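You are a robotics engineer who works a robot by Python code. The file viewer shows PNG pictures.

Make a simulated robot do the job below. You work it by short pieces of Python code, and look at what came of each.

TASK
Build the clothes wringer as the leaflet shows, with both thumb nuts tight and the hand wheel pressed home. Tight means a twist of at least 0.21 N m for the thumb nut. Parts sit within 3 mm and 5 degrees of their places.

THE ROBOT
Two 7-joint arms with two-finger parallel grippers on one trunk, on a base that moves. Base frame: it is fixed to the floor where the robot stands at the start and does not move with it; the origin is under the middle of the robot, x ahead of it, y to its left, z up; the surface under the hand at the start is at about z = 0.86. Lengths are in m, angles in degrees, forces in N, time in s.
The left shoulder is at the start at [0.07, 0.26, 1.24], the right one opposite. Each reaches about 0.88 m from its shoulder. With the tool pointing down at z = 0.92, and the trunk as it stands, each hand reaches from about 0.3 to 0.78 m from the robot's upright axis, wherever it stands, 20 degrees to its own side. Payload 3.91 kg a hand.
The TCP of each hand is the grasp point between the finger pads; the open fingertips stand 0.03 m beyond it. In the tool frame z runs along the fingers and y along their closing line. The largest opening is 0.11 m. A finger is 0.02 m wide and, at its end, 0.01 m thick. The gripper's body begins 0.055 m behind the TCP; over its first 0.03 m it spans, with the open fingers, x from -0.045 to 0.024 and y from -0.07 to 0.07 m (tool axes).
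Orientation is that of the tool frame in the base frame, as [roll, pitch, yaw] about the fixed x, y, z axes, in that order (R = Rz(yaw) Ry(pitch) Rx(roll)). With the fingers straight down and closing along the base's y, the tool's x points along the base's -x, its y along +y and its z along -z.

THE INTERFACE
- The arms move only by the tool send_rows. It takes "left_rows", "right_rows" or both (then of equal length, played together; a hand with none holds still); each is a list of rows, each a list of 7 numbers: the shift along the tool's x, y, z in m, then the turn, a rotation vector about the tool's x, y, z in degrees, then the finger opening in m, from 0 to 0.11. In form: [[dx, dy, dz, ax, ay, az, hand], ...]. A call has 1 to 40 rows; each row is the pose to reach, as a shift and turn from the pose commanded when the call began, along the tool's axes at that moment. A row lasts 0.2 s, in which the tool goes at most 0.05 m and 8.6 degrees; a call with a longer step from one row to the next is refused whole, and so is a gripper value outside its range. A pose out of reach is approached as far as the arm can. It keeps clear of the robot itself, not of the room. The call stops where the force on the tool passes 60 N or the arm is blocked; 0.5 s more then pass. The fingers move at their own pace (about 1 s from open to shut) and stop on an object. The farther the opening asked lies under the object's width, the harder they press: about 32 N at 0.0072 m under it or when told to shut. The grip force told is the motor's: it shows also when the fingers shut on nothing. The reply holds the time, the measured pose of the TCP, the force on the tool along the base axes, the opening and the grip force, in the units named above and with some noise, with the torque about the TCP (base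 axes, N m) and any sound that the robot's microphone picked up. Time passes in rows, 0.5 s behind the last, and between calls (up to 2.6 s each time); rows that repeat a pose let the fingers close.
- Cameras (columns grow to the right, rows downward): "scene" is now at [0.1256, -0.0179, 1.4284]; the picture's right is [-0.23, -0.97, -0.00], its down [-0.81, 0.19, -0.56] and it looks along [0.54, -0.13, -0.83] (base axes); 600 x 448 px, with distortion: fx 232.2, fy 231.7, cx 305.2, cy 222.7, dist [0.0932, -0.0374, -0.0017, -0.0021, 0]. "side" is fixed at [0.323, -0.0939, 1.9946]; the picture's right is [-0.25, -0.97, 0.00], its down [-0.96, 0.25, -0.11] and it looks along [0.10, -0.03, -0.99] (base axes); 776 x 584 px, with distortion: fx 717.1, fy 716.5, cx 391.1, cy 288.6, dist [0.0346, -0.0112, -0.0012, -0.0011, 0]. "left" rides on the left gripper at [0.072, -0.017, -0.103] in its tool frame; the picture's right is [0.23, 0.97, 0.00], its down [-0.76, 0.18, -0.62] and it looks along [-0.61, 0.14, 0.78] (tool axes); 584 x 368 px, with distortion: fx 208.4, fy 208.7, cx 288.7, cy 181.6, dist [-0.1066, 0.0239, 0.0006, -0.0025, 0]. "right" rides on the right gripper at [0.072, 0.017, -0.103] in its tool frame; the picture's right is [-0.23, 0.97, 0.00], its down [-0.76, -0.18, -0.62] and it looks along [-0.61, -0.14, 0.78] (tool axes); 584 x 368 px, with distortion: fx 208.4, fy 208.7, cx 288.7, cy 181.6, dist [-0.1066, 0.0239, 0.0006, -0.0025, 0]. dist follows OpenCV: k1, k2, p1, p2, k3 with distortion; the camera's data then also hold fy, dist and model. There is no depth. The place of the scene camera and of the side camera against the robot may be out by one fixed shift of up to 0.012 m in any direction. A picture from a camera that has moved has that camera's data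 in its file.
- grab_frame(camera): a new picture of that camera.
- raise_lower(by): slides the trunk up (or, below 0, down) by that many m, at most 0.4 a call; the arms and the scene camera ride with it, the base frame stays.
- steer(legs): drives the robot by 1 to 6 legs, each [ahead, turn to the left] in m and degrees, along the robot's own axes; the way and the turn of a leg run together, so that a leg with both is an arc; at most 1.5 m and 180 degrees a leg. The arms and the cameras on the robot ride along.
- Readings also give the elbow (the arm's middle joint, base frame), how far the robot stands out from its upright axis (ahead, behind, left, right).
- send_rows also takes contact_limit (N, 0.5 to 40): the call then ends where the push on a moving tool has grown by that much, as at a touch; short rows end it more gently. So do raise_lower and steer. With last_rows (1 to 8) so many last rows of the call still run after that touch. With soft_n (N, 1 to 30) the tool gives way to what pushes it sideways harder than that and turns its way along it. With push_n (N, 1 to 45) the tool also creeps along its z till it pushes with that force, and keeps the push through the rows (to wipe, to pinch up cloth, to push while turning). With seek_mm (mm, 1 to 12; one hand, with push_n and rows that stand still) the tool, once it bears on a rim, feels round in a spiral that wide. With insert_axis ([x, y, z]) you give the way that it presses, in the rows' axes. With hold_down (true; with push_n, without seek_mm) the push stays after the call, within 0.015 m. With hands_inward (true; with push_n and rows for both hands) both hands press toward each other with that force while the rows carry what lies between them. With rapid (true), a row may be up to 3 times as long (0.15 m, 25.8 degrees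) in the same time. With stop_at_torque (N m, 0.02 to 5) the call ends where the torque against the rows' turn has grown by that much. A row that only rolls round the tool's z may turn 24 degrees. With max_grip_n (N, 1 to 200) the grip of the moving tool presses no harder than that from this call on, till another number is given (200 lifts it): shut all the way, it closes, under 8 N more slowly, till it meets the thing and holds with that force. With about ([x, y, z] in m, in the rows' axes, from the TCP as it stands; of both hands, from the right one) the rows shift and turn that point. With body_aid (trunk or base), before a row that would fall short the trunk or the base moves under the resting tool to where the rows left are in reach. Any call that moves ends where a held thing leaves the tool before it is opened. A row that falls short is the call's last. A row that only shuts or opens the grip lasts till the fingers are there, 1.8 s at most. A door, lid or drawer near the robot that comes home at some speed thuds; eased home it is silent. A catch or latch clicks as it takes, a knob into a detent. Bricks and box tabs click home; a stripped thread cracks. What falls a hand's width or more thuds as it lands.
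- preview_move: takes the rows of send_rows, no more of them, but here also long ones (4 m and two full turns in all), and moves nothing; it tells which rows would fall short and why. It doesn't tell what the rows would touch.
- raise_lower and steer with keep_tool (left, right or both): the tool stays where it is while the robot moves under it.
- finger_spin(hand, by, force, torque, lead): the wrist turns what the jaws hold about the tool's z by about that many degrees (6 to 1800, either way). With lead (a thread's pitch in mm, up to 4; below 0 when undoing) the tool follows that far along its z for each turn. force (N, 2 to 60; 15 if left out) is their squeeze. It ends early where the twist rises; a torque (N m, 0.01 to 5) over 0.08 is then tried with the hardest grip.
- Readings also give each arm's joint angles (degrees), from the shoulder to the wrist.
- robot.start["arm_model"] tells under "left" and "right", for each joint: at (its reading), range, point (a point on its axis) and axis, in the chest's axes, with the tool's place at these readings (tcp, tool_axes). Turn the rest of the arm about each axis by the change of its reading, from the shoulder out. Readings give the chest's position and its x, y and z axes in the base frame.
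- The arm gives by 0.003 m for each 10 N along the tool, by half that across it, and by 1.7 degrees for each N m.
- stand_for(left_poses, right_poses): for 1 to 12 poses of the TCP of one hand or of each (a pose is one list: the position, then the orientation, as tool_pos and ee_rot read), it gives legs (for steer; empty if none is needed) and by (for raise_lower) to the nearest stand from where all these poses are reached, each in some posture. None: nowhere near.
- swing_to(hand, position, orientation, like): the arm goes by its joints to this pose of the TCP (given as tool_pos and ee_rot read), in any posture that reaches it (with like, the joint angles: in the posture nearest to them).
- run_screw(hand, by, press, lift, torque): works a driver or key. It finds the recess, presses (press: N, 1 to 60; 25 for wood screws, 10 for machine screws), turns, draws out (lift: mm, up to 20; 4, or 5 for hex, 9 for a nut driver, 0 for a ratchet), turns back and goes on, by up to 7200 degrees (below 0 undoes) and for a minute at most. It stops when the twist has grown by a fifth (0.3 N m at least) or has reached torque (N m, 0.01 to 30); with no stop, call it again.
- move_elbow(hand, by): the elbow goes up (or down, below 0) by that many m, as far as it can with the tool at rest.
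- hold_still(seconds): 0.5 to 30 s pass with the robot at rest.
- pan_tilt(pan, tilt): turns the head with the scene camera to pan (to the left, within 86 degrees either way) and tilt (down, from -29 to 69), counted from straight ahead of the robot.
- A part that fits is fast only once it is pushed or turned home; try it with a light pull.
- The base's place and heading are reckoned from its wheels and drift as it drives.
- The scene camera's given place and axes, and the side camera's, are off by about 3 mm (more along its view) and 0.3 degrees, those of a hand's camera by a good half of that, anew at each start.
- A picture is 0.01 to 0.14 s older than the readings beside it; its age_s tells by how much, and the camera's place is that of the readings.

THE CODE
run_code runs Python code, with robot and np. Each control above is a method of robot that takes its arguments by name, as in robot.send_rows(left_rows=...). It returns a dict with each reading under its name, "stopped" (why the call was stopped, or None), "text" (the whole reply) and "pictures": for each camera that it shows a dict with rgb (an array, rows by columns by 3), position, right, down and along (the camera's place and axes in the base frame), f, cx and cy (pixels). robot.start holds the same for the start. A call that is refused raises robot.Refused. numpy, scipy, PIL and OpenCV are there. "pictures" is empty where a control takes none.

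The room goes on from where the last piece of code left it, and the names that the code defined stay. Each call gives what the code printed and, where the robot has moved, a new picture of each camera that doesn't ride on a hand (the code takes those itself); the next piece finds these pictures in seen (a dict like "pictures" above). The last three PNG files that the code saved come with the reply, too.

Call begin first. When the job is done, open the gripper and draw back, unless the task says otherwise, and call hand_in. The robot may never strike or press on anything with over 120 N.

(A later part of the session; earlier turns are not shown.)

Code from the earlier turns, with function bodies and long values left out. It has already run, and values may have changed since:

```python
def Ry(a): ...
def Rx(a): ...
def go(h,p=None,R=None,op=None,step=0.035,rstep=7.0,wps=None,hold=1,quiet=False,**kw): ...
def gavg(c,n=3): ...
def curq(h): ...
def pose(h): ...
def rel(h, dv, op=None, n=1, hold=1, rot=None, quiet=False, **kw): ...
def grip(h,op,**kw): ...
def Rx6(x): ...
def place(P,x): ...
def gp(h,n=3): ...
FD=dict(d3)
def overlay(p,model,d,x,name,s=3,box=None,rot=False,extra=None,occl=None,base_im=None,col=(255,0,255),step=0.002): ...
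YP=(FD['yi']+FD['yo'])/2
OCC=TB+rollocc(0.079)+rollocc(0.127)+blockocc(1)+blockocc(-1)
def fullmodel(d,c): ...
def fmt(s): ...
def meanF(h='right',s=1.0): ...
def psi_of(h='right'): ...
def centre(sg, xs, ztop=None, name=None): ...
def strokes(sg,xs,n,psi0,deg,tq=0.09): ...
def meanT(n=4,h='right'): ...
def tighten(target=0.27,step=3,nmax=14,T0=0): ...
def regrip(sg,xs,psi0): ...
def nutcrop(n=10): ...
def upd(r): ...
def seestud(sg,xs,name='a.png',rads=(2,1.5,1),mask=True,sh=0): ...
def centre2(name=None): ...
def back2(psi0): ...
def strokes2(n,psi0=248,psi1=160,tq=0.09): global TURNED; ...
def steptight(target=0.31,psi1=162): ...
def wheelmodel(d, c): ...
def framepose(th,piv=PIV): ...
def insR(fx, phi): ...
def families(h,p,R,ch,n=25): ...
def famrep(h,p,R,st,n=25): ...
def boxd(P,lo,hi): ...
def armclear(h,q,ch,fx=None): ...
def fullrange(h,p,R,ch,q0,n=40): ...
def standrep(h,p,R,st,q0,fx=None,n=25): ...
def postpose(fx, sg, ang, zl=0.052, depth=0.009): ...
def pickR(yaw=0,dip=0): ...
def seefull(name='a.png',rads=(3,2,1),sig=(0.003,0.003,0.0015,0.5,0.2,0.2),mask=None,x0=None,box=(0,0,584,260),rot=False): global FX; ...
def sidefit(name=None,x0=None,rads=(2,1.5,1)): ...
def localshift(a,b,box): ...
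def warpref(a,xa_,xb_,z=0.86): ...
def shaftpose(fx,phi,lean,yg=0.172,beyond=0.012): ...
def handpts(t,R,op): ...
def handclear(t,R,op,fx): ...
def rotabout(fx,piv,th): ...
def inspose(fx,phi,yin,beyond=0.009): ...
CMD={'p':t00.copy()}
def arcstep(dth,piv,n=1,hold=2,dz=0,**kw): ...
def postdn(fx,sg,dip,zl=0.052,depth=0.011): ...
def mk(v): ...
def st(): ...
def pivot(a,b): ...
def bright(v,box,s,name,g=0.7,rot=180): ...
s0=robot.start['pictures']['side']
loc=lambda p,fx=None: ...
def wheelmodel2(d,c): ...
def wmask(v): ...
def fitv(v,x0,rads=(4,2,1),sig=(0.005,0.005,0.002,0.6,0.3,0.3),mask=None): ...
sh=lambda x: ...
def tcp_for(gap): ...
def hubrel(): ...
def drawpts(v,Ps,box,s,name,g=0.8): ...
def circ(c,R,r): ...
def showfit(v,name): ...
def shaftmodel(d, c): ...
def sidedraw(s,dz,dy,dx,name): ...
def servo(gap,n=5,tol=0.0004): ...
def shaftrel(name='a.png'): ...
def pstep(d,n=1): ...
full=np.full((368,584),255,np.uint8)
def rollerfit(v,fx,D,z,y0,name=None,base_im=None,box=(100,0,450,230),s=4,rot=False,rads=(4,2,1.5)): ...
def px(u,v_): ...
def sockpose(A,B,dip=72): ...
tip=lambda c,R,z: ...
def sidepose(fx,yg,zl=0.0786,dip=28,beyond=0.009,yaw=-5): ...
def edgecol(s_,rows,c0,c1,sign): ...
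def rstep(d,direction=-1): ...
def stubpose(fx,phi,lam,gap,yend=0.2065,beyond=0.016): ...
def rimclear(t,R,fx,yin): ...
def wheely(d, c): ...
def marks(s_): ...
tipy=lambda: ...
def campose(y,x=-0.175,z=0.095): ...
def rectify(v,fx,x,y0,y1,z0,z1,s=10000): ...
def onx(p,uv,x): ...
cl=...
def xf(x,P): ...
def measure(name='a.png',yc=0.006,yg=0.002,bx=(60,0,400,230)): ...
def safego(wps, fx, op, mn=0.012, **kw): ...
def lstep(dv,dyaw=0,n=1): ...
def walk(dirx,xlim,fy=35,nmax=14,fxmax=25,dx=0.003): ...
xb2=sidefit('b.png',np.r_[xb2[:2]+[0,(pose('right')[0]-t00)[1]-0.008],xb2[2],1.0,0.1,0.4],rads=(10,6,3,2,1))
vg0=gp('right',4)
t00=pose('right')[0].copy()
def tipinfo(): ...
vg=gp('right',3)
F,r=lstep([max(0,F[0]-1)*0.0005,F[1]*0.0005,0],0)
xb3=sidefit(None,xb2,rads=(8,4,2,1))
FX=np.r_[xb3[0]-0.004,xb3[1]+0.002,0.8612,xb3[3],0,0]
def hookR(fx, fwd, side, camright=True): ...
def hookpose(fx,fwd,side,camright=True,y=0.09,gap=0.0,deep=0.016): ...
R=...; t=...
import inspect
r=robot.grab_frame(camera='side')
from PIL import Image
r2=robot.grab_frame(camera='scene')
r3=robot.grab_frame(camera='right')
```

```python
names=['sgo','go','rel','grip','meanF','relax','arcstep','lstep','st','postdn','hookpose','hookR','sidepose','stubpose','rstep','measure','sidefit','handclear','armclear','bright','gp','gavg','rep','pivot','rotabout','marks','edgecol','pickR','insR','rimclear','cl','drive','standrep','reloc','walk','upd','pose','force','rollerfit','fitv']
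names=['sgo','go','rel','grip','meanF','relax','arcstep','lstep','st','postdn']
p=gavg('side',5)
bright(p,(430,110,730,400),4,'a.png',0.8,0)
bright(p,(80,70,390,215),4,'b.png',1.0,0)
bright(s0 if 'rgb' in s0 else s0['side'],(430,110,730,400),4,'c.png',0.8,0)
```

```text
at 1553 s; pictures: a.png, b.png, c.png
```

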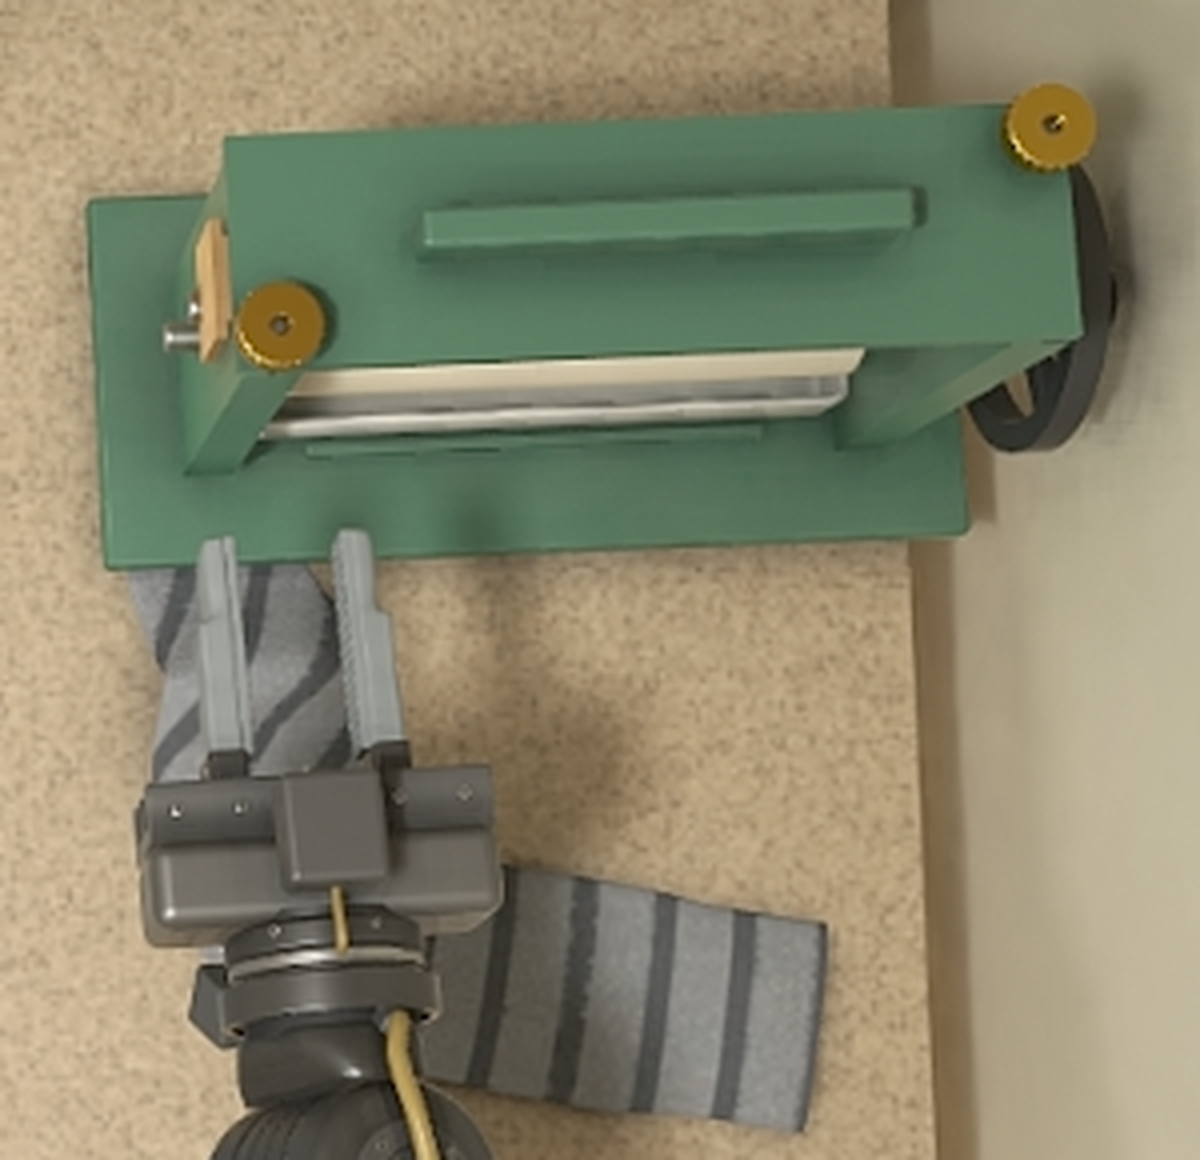

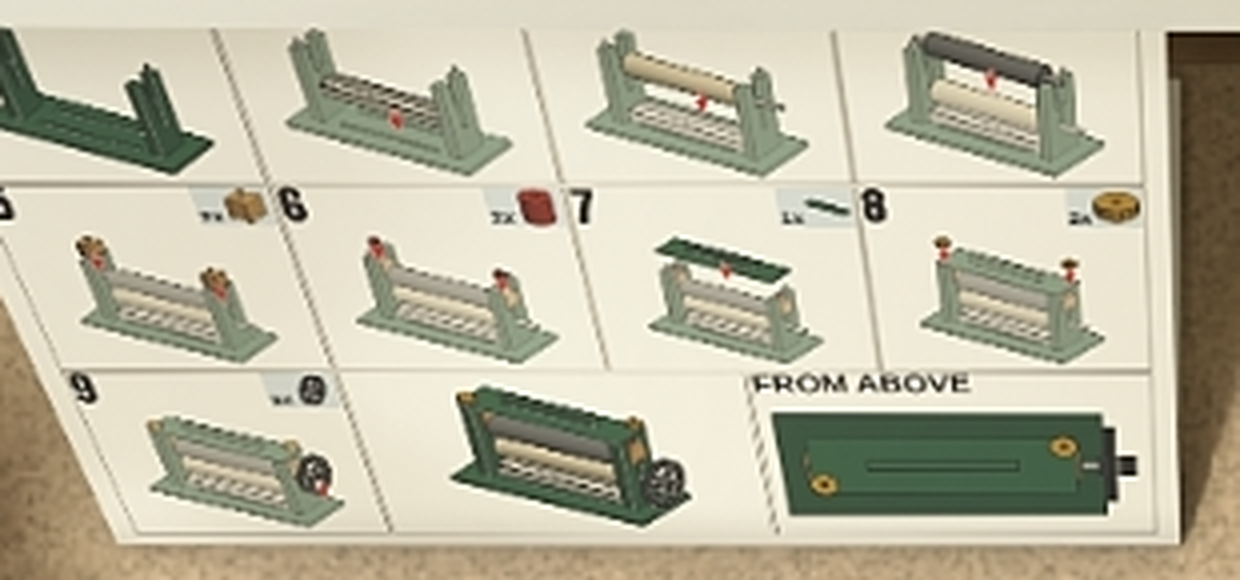

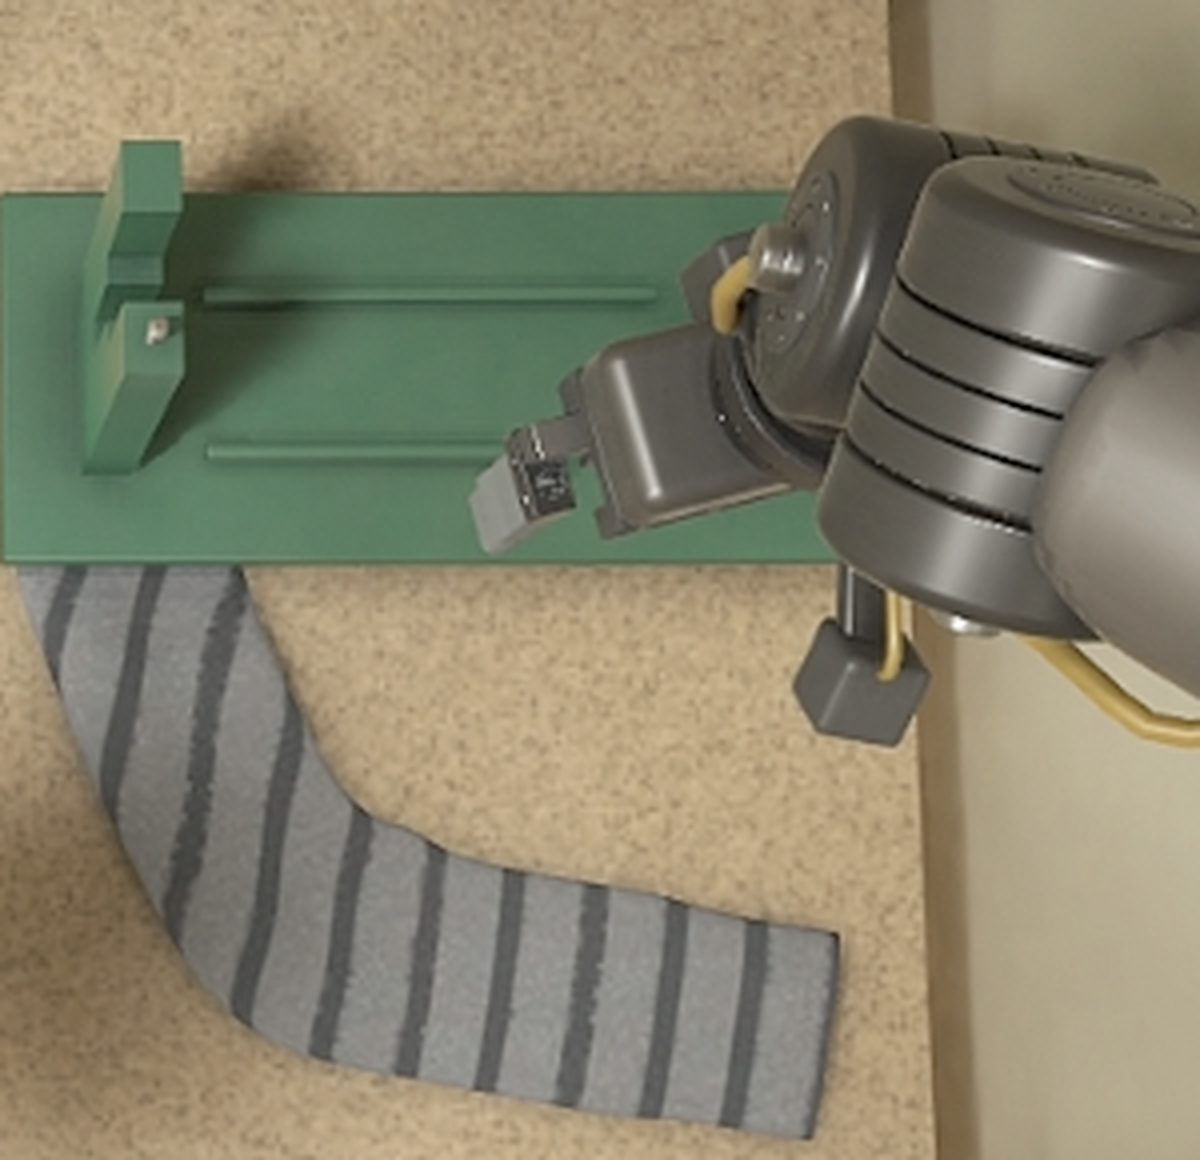

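```python
import linecache
fn=inspect.getsourcefile(hookpose) or hookpose.__code__.co_filename
print(fn, walk.__code__.co_filename, rstep.__code__.co_filename, safego.__code__.co_filename)
import re
n1=int(re.findall(r'\d+',fn)[-1])
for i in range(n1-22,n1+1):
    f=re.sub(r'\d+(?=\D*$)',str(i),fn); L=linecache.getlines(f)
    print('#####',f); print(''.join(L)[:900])
```

```text
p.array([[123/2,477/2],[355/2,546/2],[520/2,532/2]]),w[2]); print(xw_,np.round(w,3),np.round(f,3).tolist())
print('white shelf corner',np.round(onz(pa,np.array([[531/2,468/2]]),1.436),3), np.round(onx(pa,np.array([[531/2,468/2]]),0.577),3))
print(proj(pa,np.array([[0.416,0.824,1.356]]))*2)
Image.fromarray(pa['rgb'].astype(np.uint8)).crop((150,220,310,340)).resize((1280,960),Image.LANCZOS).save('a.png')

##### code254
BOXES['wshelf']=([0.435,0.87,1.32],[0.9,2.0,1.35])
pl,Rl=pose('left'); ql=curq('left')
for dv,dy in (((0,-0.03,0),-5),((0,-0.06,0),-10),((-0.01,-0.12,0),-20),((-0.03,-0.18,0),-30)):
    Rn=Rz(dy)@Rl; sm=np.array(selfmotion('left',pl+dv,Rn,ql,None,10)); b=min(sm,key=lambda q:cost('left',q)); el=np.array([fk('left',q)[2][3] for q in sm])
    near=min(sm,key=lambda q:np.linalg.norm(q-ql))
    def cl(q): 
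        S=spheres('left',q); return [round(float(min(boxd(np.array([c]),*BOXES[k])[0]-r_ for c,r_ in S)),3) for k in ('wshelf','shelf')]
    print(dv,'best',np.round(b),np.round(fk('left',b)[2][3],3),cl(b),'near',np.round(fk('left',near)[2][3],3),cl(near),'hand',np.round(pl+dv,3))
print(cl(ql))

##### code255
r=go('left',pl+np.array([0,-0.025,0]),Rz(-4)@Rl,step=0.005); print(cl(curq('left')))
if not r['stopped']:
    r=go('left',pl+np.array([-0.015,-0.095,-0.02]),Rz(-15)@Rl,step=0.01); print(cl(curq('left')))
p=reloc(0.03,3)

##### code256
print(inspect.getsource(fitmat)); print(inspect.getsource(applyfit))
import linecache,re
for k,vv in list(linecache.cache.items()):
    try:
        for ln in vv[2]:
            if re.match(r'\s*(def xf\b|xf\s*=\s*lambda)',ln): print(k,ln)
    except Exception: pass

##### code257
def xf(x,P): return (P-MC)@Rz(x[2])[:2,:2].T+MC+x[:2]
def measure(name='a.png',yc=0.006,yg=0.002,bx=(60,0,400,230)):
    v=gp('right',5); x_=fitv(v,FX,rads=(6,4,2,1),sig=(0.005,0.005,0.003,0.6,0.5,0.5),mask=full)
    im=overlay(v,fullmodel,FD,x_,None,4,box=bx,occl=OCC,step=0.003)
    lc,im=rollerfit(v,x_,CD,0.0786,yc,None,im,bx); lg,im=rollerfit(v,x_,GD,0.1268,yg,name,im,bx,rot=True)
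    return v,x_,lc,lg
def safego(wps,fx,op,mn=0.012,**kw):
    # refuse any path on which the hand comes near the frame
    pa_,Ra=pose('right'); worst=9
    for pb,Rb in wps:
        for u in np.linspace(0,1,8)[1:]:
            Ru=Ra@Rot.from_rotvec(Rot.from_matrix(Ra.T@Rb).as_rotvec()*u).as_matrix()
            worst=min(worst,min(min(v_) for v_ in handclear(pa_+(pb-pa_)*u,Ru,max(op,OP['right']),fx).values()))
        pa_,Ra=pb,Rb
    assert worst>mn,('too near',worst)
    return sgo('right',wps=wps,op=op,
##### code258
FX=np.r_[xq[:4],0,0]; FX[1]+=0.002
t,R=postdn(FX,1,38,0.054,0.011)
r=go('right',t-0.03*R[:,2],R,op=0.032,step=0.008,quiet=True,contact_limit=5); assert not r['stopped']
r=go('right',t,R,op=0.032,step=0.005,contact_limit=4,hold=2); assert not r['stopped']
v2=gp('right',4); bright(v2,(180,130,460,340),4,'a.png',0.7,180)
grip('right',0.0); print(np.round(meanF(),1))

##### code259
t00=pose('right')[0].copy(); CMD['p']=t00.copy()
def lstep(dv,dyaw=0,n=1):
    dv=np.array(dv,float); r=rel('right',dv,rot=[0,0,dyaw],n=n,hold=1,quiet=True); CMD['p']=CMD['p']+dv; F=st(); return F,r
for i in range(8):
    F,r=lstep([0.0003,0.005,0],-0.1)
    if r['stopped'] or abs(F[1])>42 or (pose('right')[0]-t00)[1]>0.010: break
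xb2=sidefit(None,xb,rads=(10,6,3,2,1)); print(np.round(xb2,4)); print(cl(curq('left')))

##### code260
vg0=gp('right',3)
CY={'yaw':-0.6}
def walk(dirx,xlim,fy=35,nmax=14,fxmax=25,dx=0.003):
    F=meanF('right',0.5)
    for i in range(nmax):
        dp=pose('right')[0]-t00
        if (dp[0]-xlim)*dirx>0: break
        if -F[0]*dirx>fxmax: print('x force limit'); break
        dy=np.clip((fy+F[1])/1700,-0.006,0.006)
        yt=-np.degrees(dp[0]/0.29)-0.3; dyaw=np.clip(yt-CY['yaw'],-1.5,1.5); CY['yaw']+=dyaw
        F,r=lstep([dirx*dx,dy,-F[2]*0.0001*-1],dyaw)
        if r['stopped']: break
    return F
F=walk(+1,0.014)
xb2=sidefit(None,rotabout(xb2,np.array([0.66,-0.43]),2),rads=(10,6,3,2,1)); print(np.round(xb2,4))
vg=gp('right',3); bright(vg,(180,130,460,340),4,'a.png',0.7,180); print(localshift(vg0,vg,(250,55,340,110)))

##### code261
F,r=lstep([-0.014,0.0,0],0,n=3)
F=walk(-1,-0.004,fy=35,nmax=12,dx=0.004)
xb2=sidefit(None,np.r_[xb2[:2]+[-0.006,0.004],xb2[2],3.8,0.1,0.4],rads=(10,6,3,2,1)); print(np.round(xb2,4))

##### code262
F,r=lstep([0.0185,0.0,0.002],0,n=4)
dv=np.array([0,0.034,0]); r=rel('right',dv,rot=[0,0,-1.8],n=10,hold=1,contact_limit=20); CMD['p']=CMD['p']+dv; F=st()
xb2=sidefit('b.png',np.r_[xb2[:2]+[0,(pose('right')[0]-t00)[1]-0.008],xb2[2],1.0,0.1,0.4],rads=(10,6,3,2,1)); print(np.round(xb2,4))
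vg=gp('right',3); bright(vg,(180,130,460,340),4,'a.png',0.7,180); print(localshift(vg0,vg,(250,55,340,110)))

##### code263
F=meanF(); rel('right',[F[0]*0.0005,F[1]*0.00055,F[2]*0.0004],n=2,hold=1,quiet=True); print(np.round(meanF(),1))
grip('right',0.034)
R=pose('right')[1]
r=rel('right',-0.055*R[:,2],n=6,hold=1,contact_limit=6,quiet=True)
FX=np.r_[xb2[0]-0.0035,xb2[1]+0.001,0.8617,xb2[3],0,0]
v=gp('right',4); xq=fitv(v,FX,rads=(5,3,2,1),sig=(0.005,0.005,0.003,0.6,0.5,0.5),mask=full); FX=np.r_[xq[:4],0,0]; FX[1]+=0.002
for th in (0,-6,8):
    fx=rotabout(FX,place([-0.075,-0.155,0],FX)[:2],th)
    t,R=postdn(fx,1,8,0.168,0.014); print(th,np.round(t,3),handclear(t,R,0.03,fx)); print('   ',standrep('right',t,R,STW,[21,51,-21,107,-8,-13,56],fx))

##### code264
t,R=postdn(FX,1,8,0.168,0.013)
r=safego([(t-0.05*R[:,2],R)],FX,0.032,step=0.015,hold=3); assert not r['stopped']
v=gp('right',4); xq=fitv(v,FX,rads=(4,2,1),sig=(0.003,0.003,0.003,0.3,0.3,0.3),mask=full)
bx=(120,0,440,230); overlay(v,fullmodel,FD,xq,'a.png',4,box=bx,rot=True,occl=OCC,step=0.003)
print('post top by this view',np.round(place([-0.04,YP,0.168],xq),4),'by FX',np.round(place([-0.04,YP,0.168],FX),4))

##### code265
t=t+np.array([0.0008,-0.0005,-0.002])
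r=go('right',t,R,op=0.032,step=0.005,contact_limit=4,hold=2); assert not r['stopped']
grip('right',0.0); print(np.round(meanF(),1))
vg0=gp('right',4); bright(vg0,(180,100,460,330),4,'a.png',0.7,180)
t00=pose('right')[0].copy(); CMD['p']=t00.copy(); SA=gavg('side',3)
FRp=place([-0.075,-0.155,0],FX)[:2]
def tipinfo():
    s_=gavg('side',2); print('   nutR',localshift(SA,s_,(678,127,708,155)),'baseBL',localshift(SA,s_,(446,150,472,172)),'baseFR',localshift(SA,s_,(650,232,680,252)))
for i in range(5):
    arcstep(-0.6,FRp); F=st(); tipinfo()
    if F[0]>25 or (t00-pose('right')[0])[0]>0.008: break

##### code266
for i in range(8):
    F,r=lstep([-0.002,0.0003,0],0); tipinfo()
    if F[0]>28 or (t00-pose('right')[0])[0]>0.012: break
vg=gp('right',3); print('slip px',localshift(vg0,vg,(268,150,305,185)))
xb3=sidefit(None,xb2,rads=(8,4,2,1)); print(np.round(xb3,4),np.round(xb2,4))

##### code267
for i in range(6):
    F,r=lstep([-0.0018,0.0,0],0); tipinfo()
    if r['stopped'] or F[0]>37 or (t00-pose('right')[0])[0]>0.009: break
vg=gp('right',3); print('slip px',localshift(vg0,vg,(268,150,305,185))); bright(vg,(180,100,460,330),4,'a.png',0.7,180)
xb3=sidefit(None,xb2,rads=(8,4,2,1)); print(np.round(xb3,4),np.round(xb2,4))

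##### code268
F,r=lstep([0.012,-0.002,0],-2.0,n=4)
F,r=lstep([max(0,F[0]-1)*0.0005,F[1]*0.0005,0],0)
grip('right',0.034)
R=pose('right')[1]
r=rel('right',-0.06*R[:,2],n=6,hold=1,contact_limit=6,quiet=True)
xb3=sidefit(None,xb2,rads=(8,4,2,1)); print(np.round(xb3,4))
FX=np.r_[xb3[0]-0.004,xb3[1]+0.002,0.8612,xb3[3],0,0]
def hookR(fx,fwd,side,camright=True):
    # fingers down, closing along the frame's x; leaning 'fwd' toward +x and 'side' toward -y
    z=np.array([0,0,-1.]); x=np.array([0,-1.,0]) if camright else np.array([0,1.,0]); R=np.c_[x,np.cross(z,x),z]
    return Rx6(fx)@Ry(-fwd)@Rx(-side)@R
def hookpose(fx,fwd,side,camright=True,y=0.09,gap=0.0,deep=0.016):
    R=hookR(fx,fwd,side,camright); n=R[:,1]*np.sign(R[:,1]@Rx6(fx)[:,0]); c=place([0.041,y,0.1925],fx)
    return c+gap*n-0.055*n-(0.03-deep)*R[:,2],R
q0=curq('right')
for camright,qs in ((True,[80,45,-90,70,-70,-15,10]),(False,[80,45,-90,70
at 1553 s; pictures: none, as the robot has not moved
```

```python
print(pose('right')); print('t (last pinch)',t,'t00',t00)
v=gp('right',4); xq=fitv(v,FX,rads=(4,2,1),sig=(0.003,0.003,0.003,0.3,0.3,0.3),mask=full)
bx=(20,0,440,230); overlay(v,fullmodel,FD,xq,'a.png',3,box=bx,rot=True,occl=OCC,step=0.003)
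print(np.round(xq,4)); print('post top by this view',np.round(place([-0.04,YP,0.168],xq),4),'by FX',np.round(place([-0.04,YP,0.168],FX),4))
print(postdn(FX,1,8,0.168,0.013)); print(cl(curq('left'))); print(np.round(meanF(),2))
```

```text
(array([ 0.4665, -0.1574,  1.042 ]), array([[-0.1425, -0.0567,  0.9882],
       [-0.0071,  0.9984,  0.0563],
       [-0.9898,  0.001 , -0.1426]]))
t (last pinch) [ 0.5759 -0.1858  1.0492] t00 [ 0.5351 -0.152   1.0337]
{} n [601] mad 0.19 [[ 0.5949 -0.2809  0.8607  2.186  -0.3474  0.4006]]
[ 0.5949 -0.2809  0.8607  2.186  -0.3474  0.4006]
post top by this view [ 0.5511 -0.1522  1.0282] by FX [ 0.55   -0.1523  1.0292]
(array([ 0.533 , -0.1529,  1.0334]), array([[-0.1391, -0.0386,  0.9895],
       [-0.0054,  0.9993,  0.0383],
       [-0.9903,  0.    , -0.1392]]))
[0.062, 0.035]
[0.08 0.12 0.07]
at 1554 s; pictures: scene, side, a.png
```

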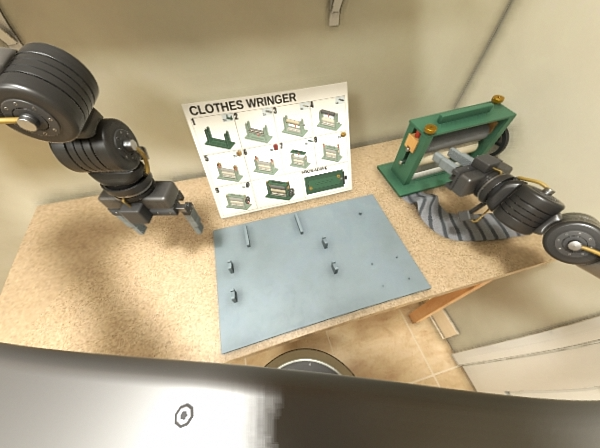

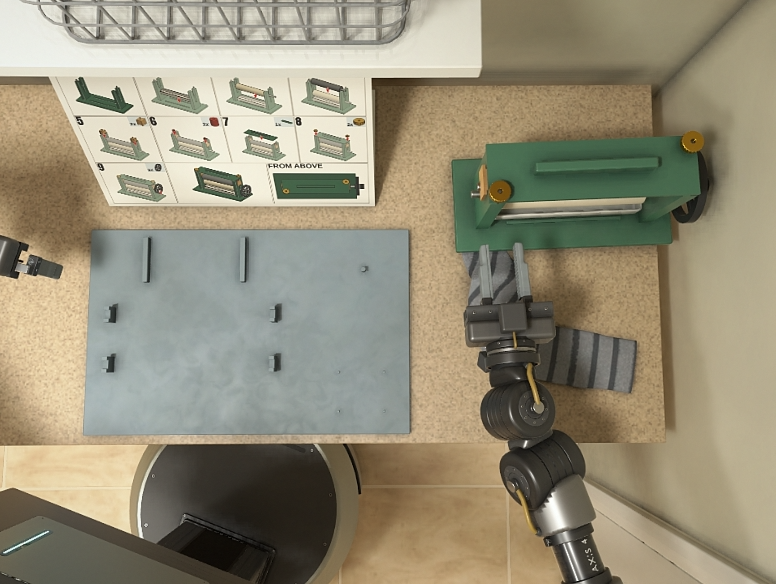

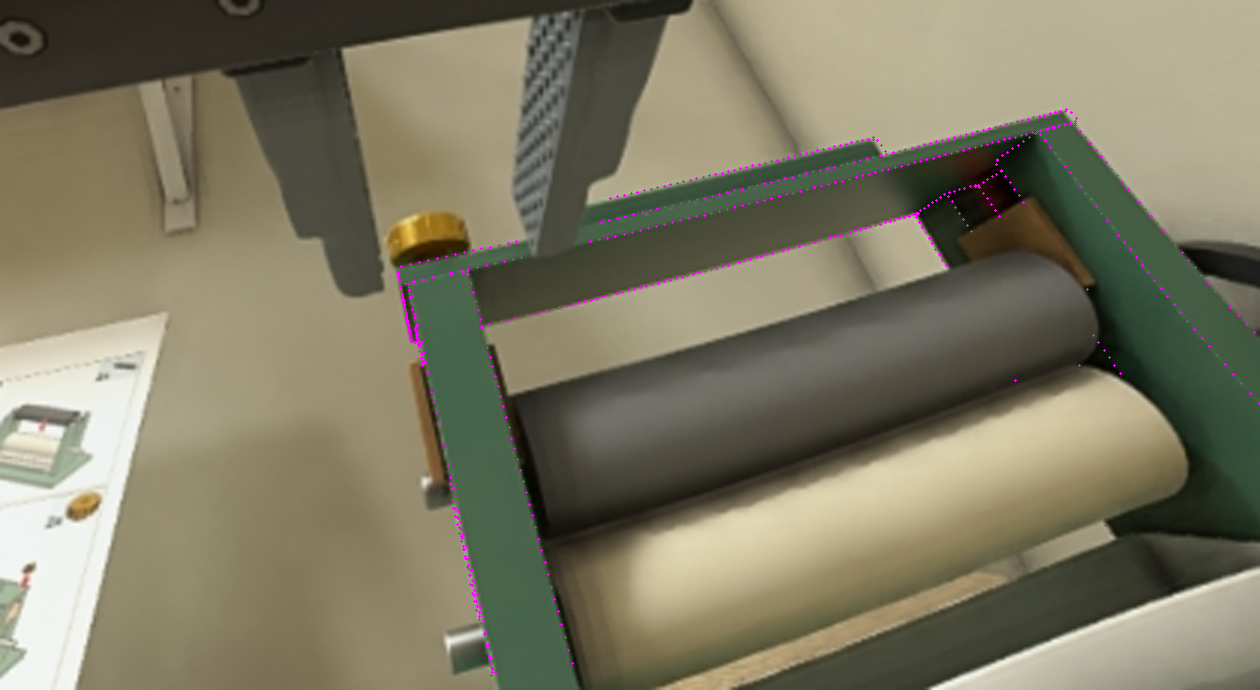

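```python
t,R=postdn(FX,1,8,0.168,0.013); t=t+np.array([0.0012,0.0002,-0.002])
r=go('right',t-0.03*R[:,2],R,op=0.034,step=0.008,contact_limit=4,hold=2); assert not r['stopped']
r=go('right',t,R,op=0.034,step=0.005,contact_limit=4,hold=2); assert not r['stopped']
grip('right',0.0); print(np.round(meanF(),1))
vg0=gp('right',4); bright(vg0,(180,100,460,330),4,'a.png',0.7,180)
t00=pose('right')[0].copy(); CMD['p']=t00.copy(); SA=gavg('side',3)
```

```text
[r] p=[ 0.5059 -0.1544  1.036 ] z=[ 0.989  0.037 -0.143] x=[-0.143 -0.004 -0.99 ] F=[-1.1 -0.3 -0.4] T=[ 0.01 -0.02  0.07] op=0.0338 gf=0.1 el=[ 0.03 -0.26  1.09] q=[ 44  56 -61 108   5 -22  65]   
[r] p=[ 0.5345 -0.153   1.0322] z=[ 0.99   0.035 -0.136] x=[-0.136 -0.005 -0.991] F=[ 0.1 -0.3 -0.9] T=[-0.03 -0.03  0.03] op=0.0338 gf=0.0 el=[ 0.05 -0.25  1.08] q=[ 46  52 -61 103   4 -21  64]   
[r] p=[ 0.5346 -0.1532  1.0321] z=[ 0.99   0.034 -0.136] x=[-0.136 -0.005 -0.991] F=[-0.3 -0.4 -1. ] T=[-0.02 -0.01 -0.05] op=0.0196 gf=32.4 el=[ 0.05 -0.25  1.08] q=[ 46  52 -61 103   4 -21  64]   
[ 0.  -0.9 -0.3]
at 1560 s; pictures: scene, side, a.png
```

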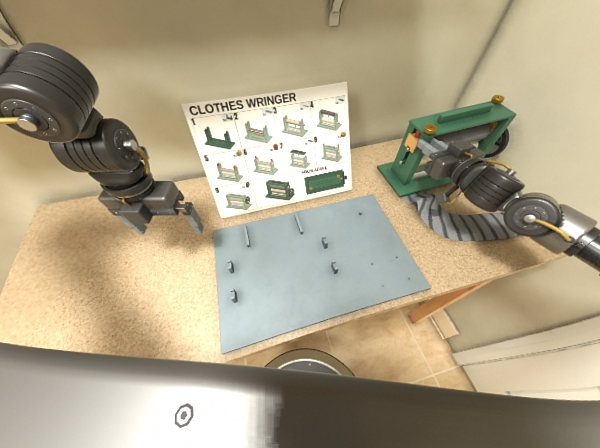

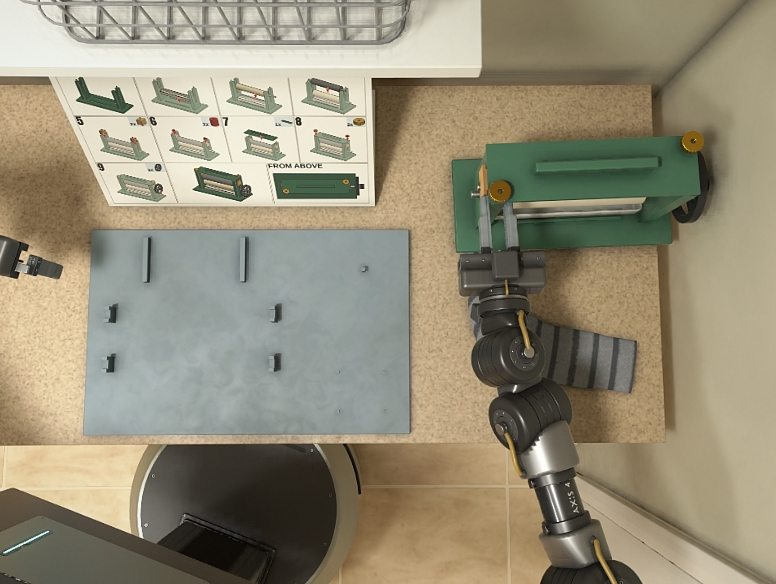

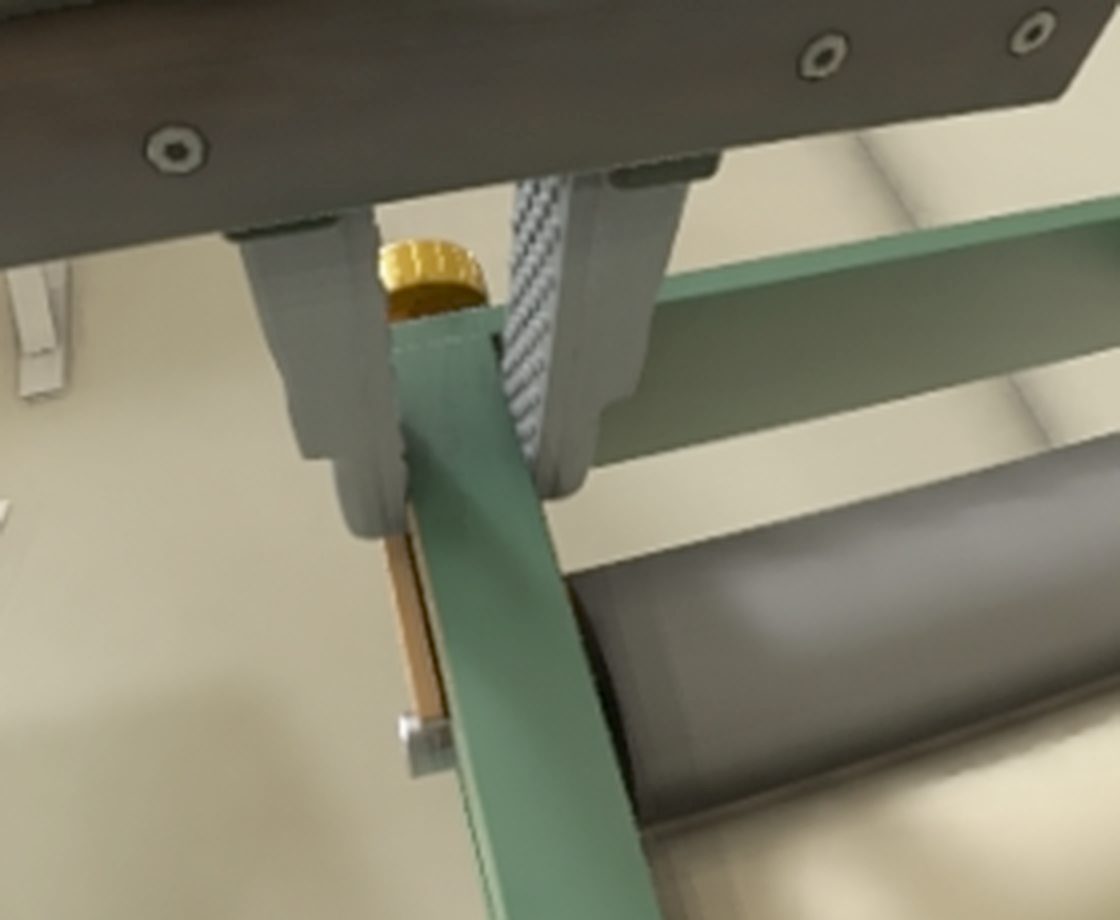

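```python
for i in range(8):
    F,r=lstep([0.0,0.0045,0],0); tipinfo()
    if r['stopped'] or np.linalg.norm(F)>41 or (pose('right')[0]-t00)[1]>0.014: break
vg=gp('right',3); print('slip px',localshift(vg0,vg,(268,150,305,185))); bright(vg,(180,100,460,330),4,'a.png',0.7,180); print(cl(curq('left')))
```

```text
F [ 2.  -7.4  1.4] T [-0.05  0.01  0.1 ] dp [-0.1 -0.   0. ] cmd [0.  4.5 0. ] op 0.0196
   nutR [-0.    0.02] baseBL [ 0.01 -0.03] baseFR [-0.03  0.01]
F [  2.  -14.1   1.8] T [0.   0.   0.14] dp [-0.   0.1 -0.1] cmd [0. 9. 0.] op 0.0196
   nutR [-0.    0.08] baseBL [ 0.02 -0.03] baseFR [-0.01  0.02]
F [  3.4 -22.4   2.1] T [-0.06  0.02  0.09] dp [-0.1  0.3 -0.1] cmd [ 0.  13.5  0. ] op 0.0196
   nutR [0.   0.18] baseBL [-0.02 -0.03] baseFR [-0.05  0.02]
F [  4.4 -29.1   2.5] T [-0.08  0.05 -0.05] dp [ 0.   0.6 -0.2] cmd [ 0. 18.  0.] op 0.0201
   nutR [0.01 0.22] baseBL [-0.04 -0.02] baseFR [-0.08  0.02]
F [  5.3 -34.3   3. ] T [-0.07  0.04 -0.24] dp [ 0.2  0.9 -0.2] cmd [ 0.  22.5  0. ] op 0.0202
   nutR [0.02 0.27] baseBL [-0.02 -0.05] baseFR [-0.08  0.02]
F [  6.1 -40.9   3.6] T [-0.08  0.08 -0.35] dp [-1.   1.8 -0.4] cmd [ 0. 27.  0.] op 0.0204
   nutR [-0.05  0.36] baseBL [-0.05 -0.03] baseFR [-0.12  0.02]
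slip px [-0.35  0.05]
[0.071, 0.034]
at 1567 s; pictures: scene, side, a.png
```

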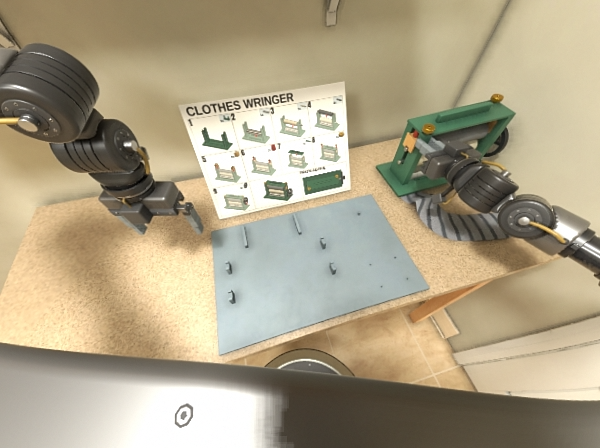

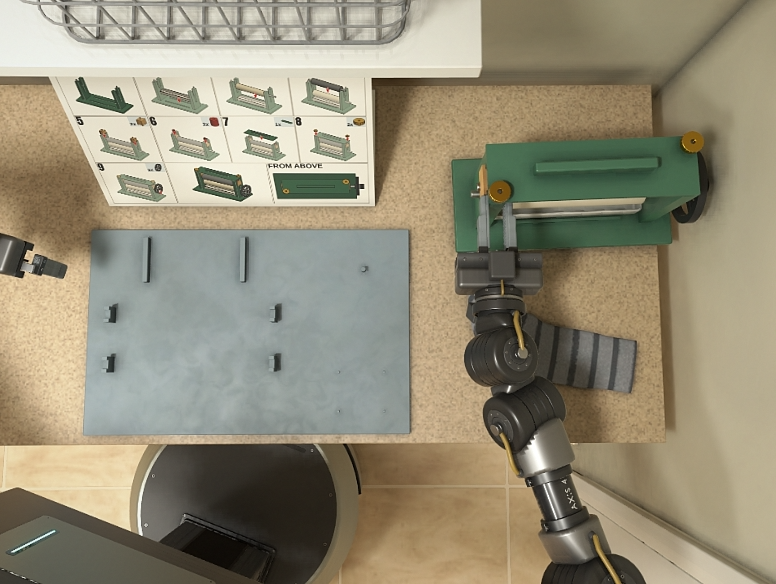

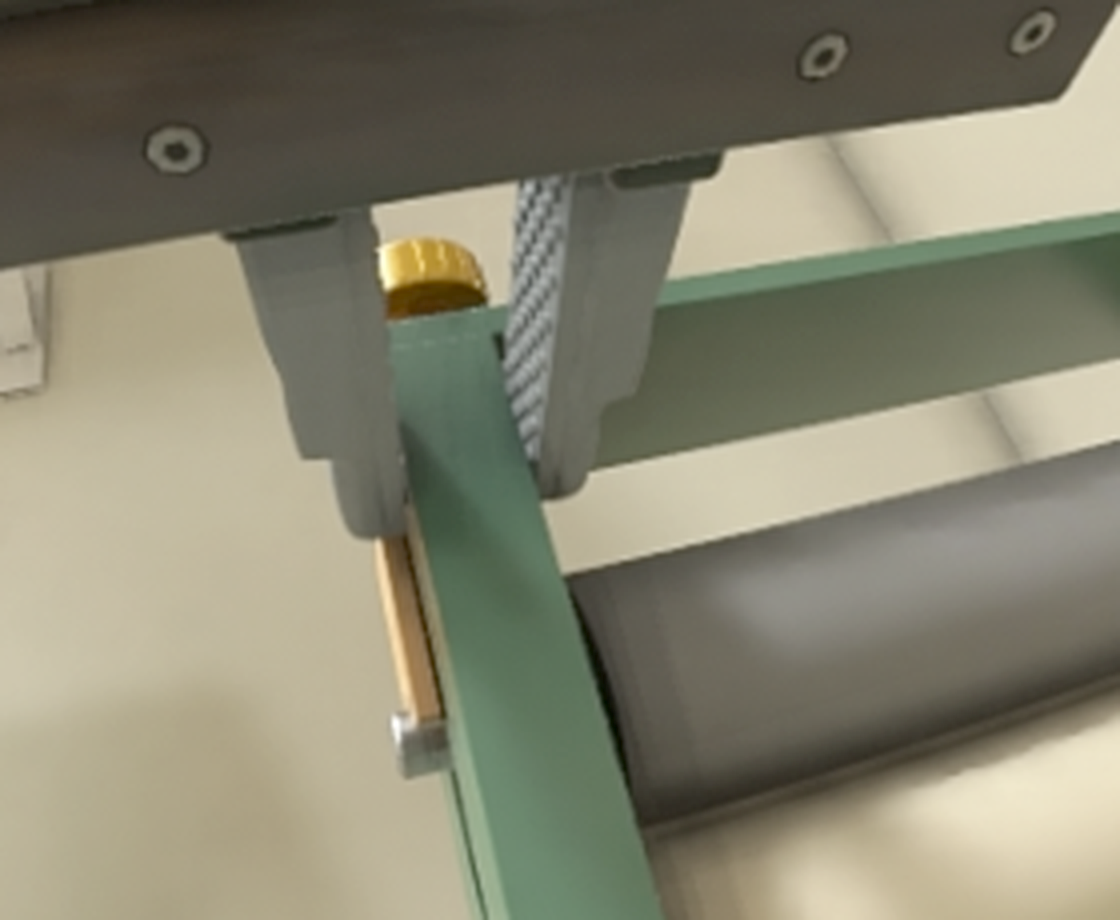

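```python
F,r=lstep([0,0,0],-0.8)
for i in range(8):
    F,r=lstep([-0.002,0.0003,0],0); tipinfo()
    if r['stopped'] or np.linalg.norm(F)>49 or abs((pose('right')[0]-t00)[0])>0.008: break
vg=gp('right',3); print('slip px',localshift(vg0,vg,(268,150,305,185))); bright(vg,(180,100,460,330),4,'a.png',0.7,180); print(cl(curq('left')))
```

```text
F [  6.  -40.4   3.5] T [-0.09  0.09 -0.32] dp [-0.9  2.1 -0.5] cmd [ 0. 27.  0.] op 0.0205
F [  7.7 -41.2   3.3] T [-0.07  0.07 -0.34] dp [-0.9  2.1 -0.5] cmd [-2.  27.3  0. ] op 0.0205
   nutR [-0.1   0.47] baseBL [-0.08 -0.07] baseFR [-0.15  0.01]
F [ 11.7 -42.1   3.3] T [-0.05  0.07 -0.37] dp [-1.   2.2 -0.6] cmd [-4.  27.6  0. ] op 0.0205
   nutR [-0.14  0.54] baseBL [-0.11 -0.06] baseFR [-0.13  0.02]
F [ 14.1 -37.2   2.8] T [-0.07 -0.07 -0.41] dp [-1.6  4.7 -1.2] cmd [-6.  27.9  0. ] op 0.0201
   nutR [-2.26  1.56] baseBL [-1.29  0.44] baseFR [-0.83  0.19]
F [ 17.7 -37.6   4.1] T [-0.08 -0.03 -0.33] dp [-1.7  4.6 -1.3] cmd [-8.  28.2  0. ] op 0.0201
   nutR [-2.21  1.79] baseBL [-1.27  0.41] baseFR [-0.87  0.22]
F [ 21.9 -38.6   4.5] T [-0.07 -0.08 -0.33] dp [-1.9  4.7 -1.4] cmd [-10.   28.5   0. ] op 0.0201
   nutR [-2.29  1.89] baseBL [-1.26  0.4 ] baseFR [-0.91  0.27]
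F [ 25.5 -39.3   3.4] T [-0.07 -0.11 -0.26] dp [-2.1  4.6 -1.4] cmd [-12.   28.8   0. ] op 0.0201
   nutR [-2.29  1.99] baseBL [-1.31  0.5 ] baseFR [-0.9   0.26]
F [ 20.2 -32.5   4.5] T [-0.01 -0.11 -0.26] dp [-6.5  9.2 -0.7] cmd [-14.   29.1   0. ] op 0.0204
   nutR [-0.8  -0.97] baseBL [-4.63  3.16] baseFR [-2.02  0.99]
F [ 23.8 -33.4   4.8] T [-0.06 -0.16 -0.23] dp [-6.7  9.2 -0.7] cmd [-16.   29.4   0. ] op 0.0204
   nutR [-0.55 -0.98] baseBL [-4.66  3.17] baseFR [-2.  1.]
slip px [-0.35 -0.  ]
[0.069, 0.032]
at 1577 s; pictures: scene, side, a.png
```

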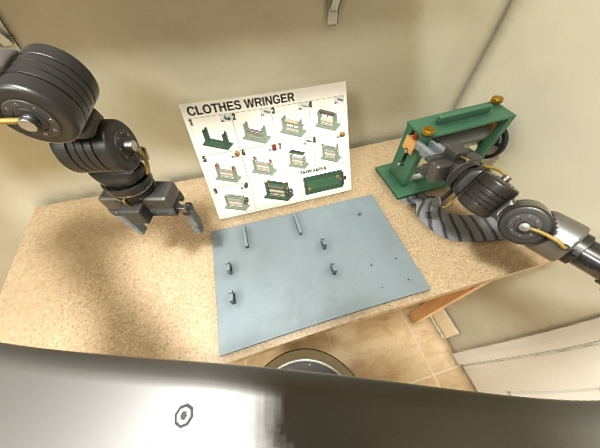

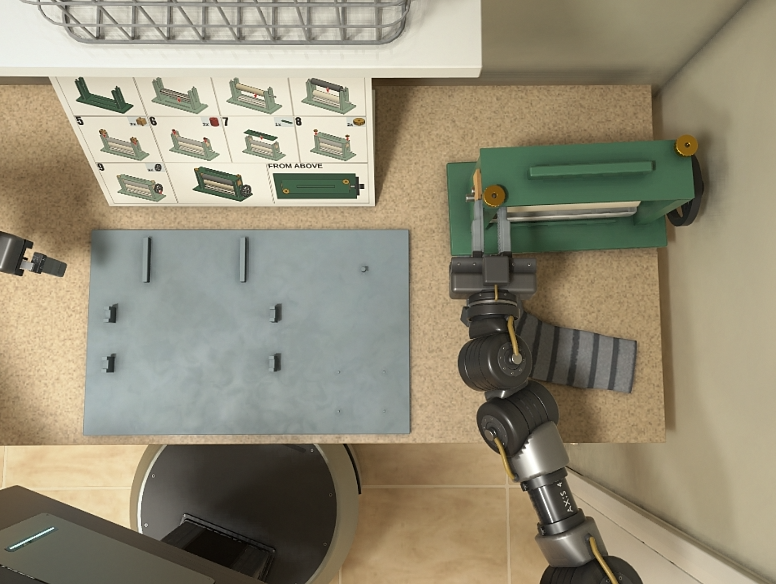

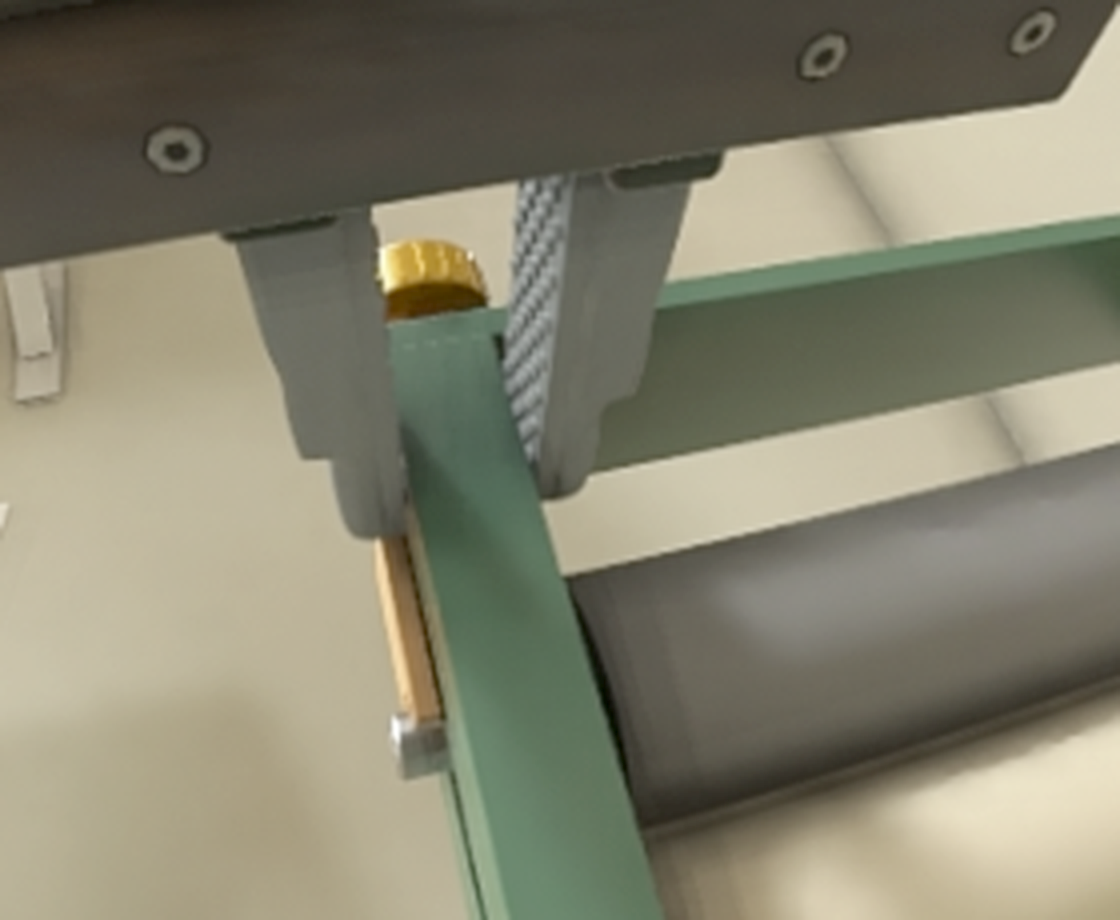

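```python
xb4=sidefit(None,xb3+np.array([-0.004,0.007,0,0.5,0,0]),rads=(6,4,2,1)); print(np.round(xb4,4),np.round(xb3,4))
F,r=lstep([0.005,0.0,0],0,n=2)
for i in range(8):
    dx=np.clip((F[0]-14)/1900,-0.002,0.003)
    F,r=lstep([dx,0.003,0],0)
    if r['stopped'] or np.linalg.norm(F)>50 or (pose('right')[0]-t00)[1]>0.022: break
dp=pose('right')[0]-t00
xb4=sidefit('b.png',xb3+np.array([dp[0]*0.7,dp[1]-0.002,0,0.5,0,0]),rads=(8,4,2,1)); print(np.round(xb4,4))
vg=gp('right',3); print('slip px',localshift(vg0,vg,(268,150,305,185))); print(cl(curq('left')))
```

```text
[ 0.5932 -0.2723  0.859   2.1578  0.1246  0.4458] [ 0.5989 -0.2819  0.8589  2.214   0.1175  0.434 ]
F [ 16.3 -32.1   2.8] T [-0.03 -0.1  -0.17] dp [-6.4  9.2 -0.5] cmd [-11.   29.4   0. ] op 0.0204
F [ 13.6 -37.2   3.2] T [-0.03 -0.1  -0.14] dp [-6.2  9.3 -0.4] cmd [-9.8 32.4  0. ] op 0.0204
F [ 14.5 -41.2   3.2] T [-0.03 -0.1  -0.32] dp [-6.2  9.5 -0.5] cmd [-10.   35.4   0. ] op 0.0206
F [ 14.8 -46.5   4.1] T [-0.05 -0.08 -0.4 ] dp [-6.2 10.4 -0.6] cmd [-9.8 38.4  0. ] op 0.0208
F [ 13.5 -48.6   4.2] T [-0.09 -0.08 -0.49] dp [-6.1 10.5 -0.5] cmd [-9.3 41.4  0. ] op 0.0209
[ 0.5936 -0.2724  0.859   2.1449  0.1299  0.4516]
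slip px [-0.49  0.01]
[0.072, 0.032]
at 1583 s; pictures: scene, side, b.png
```

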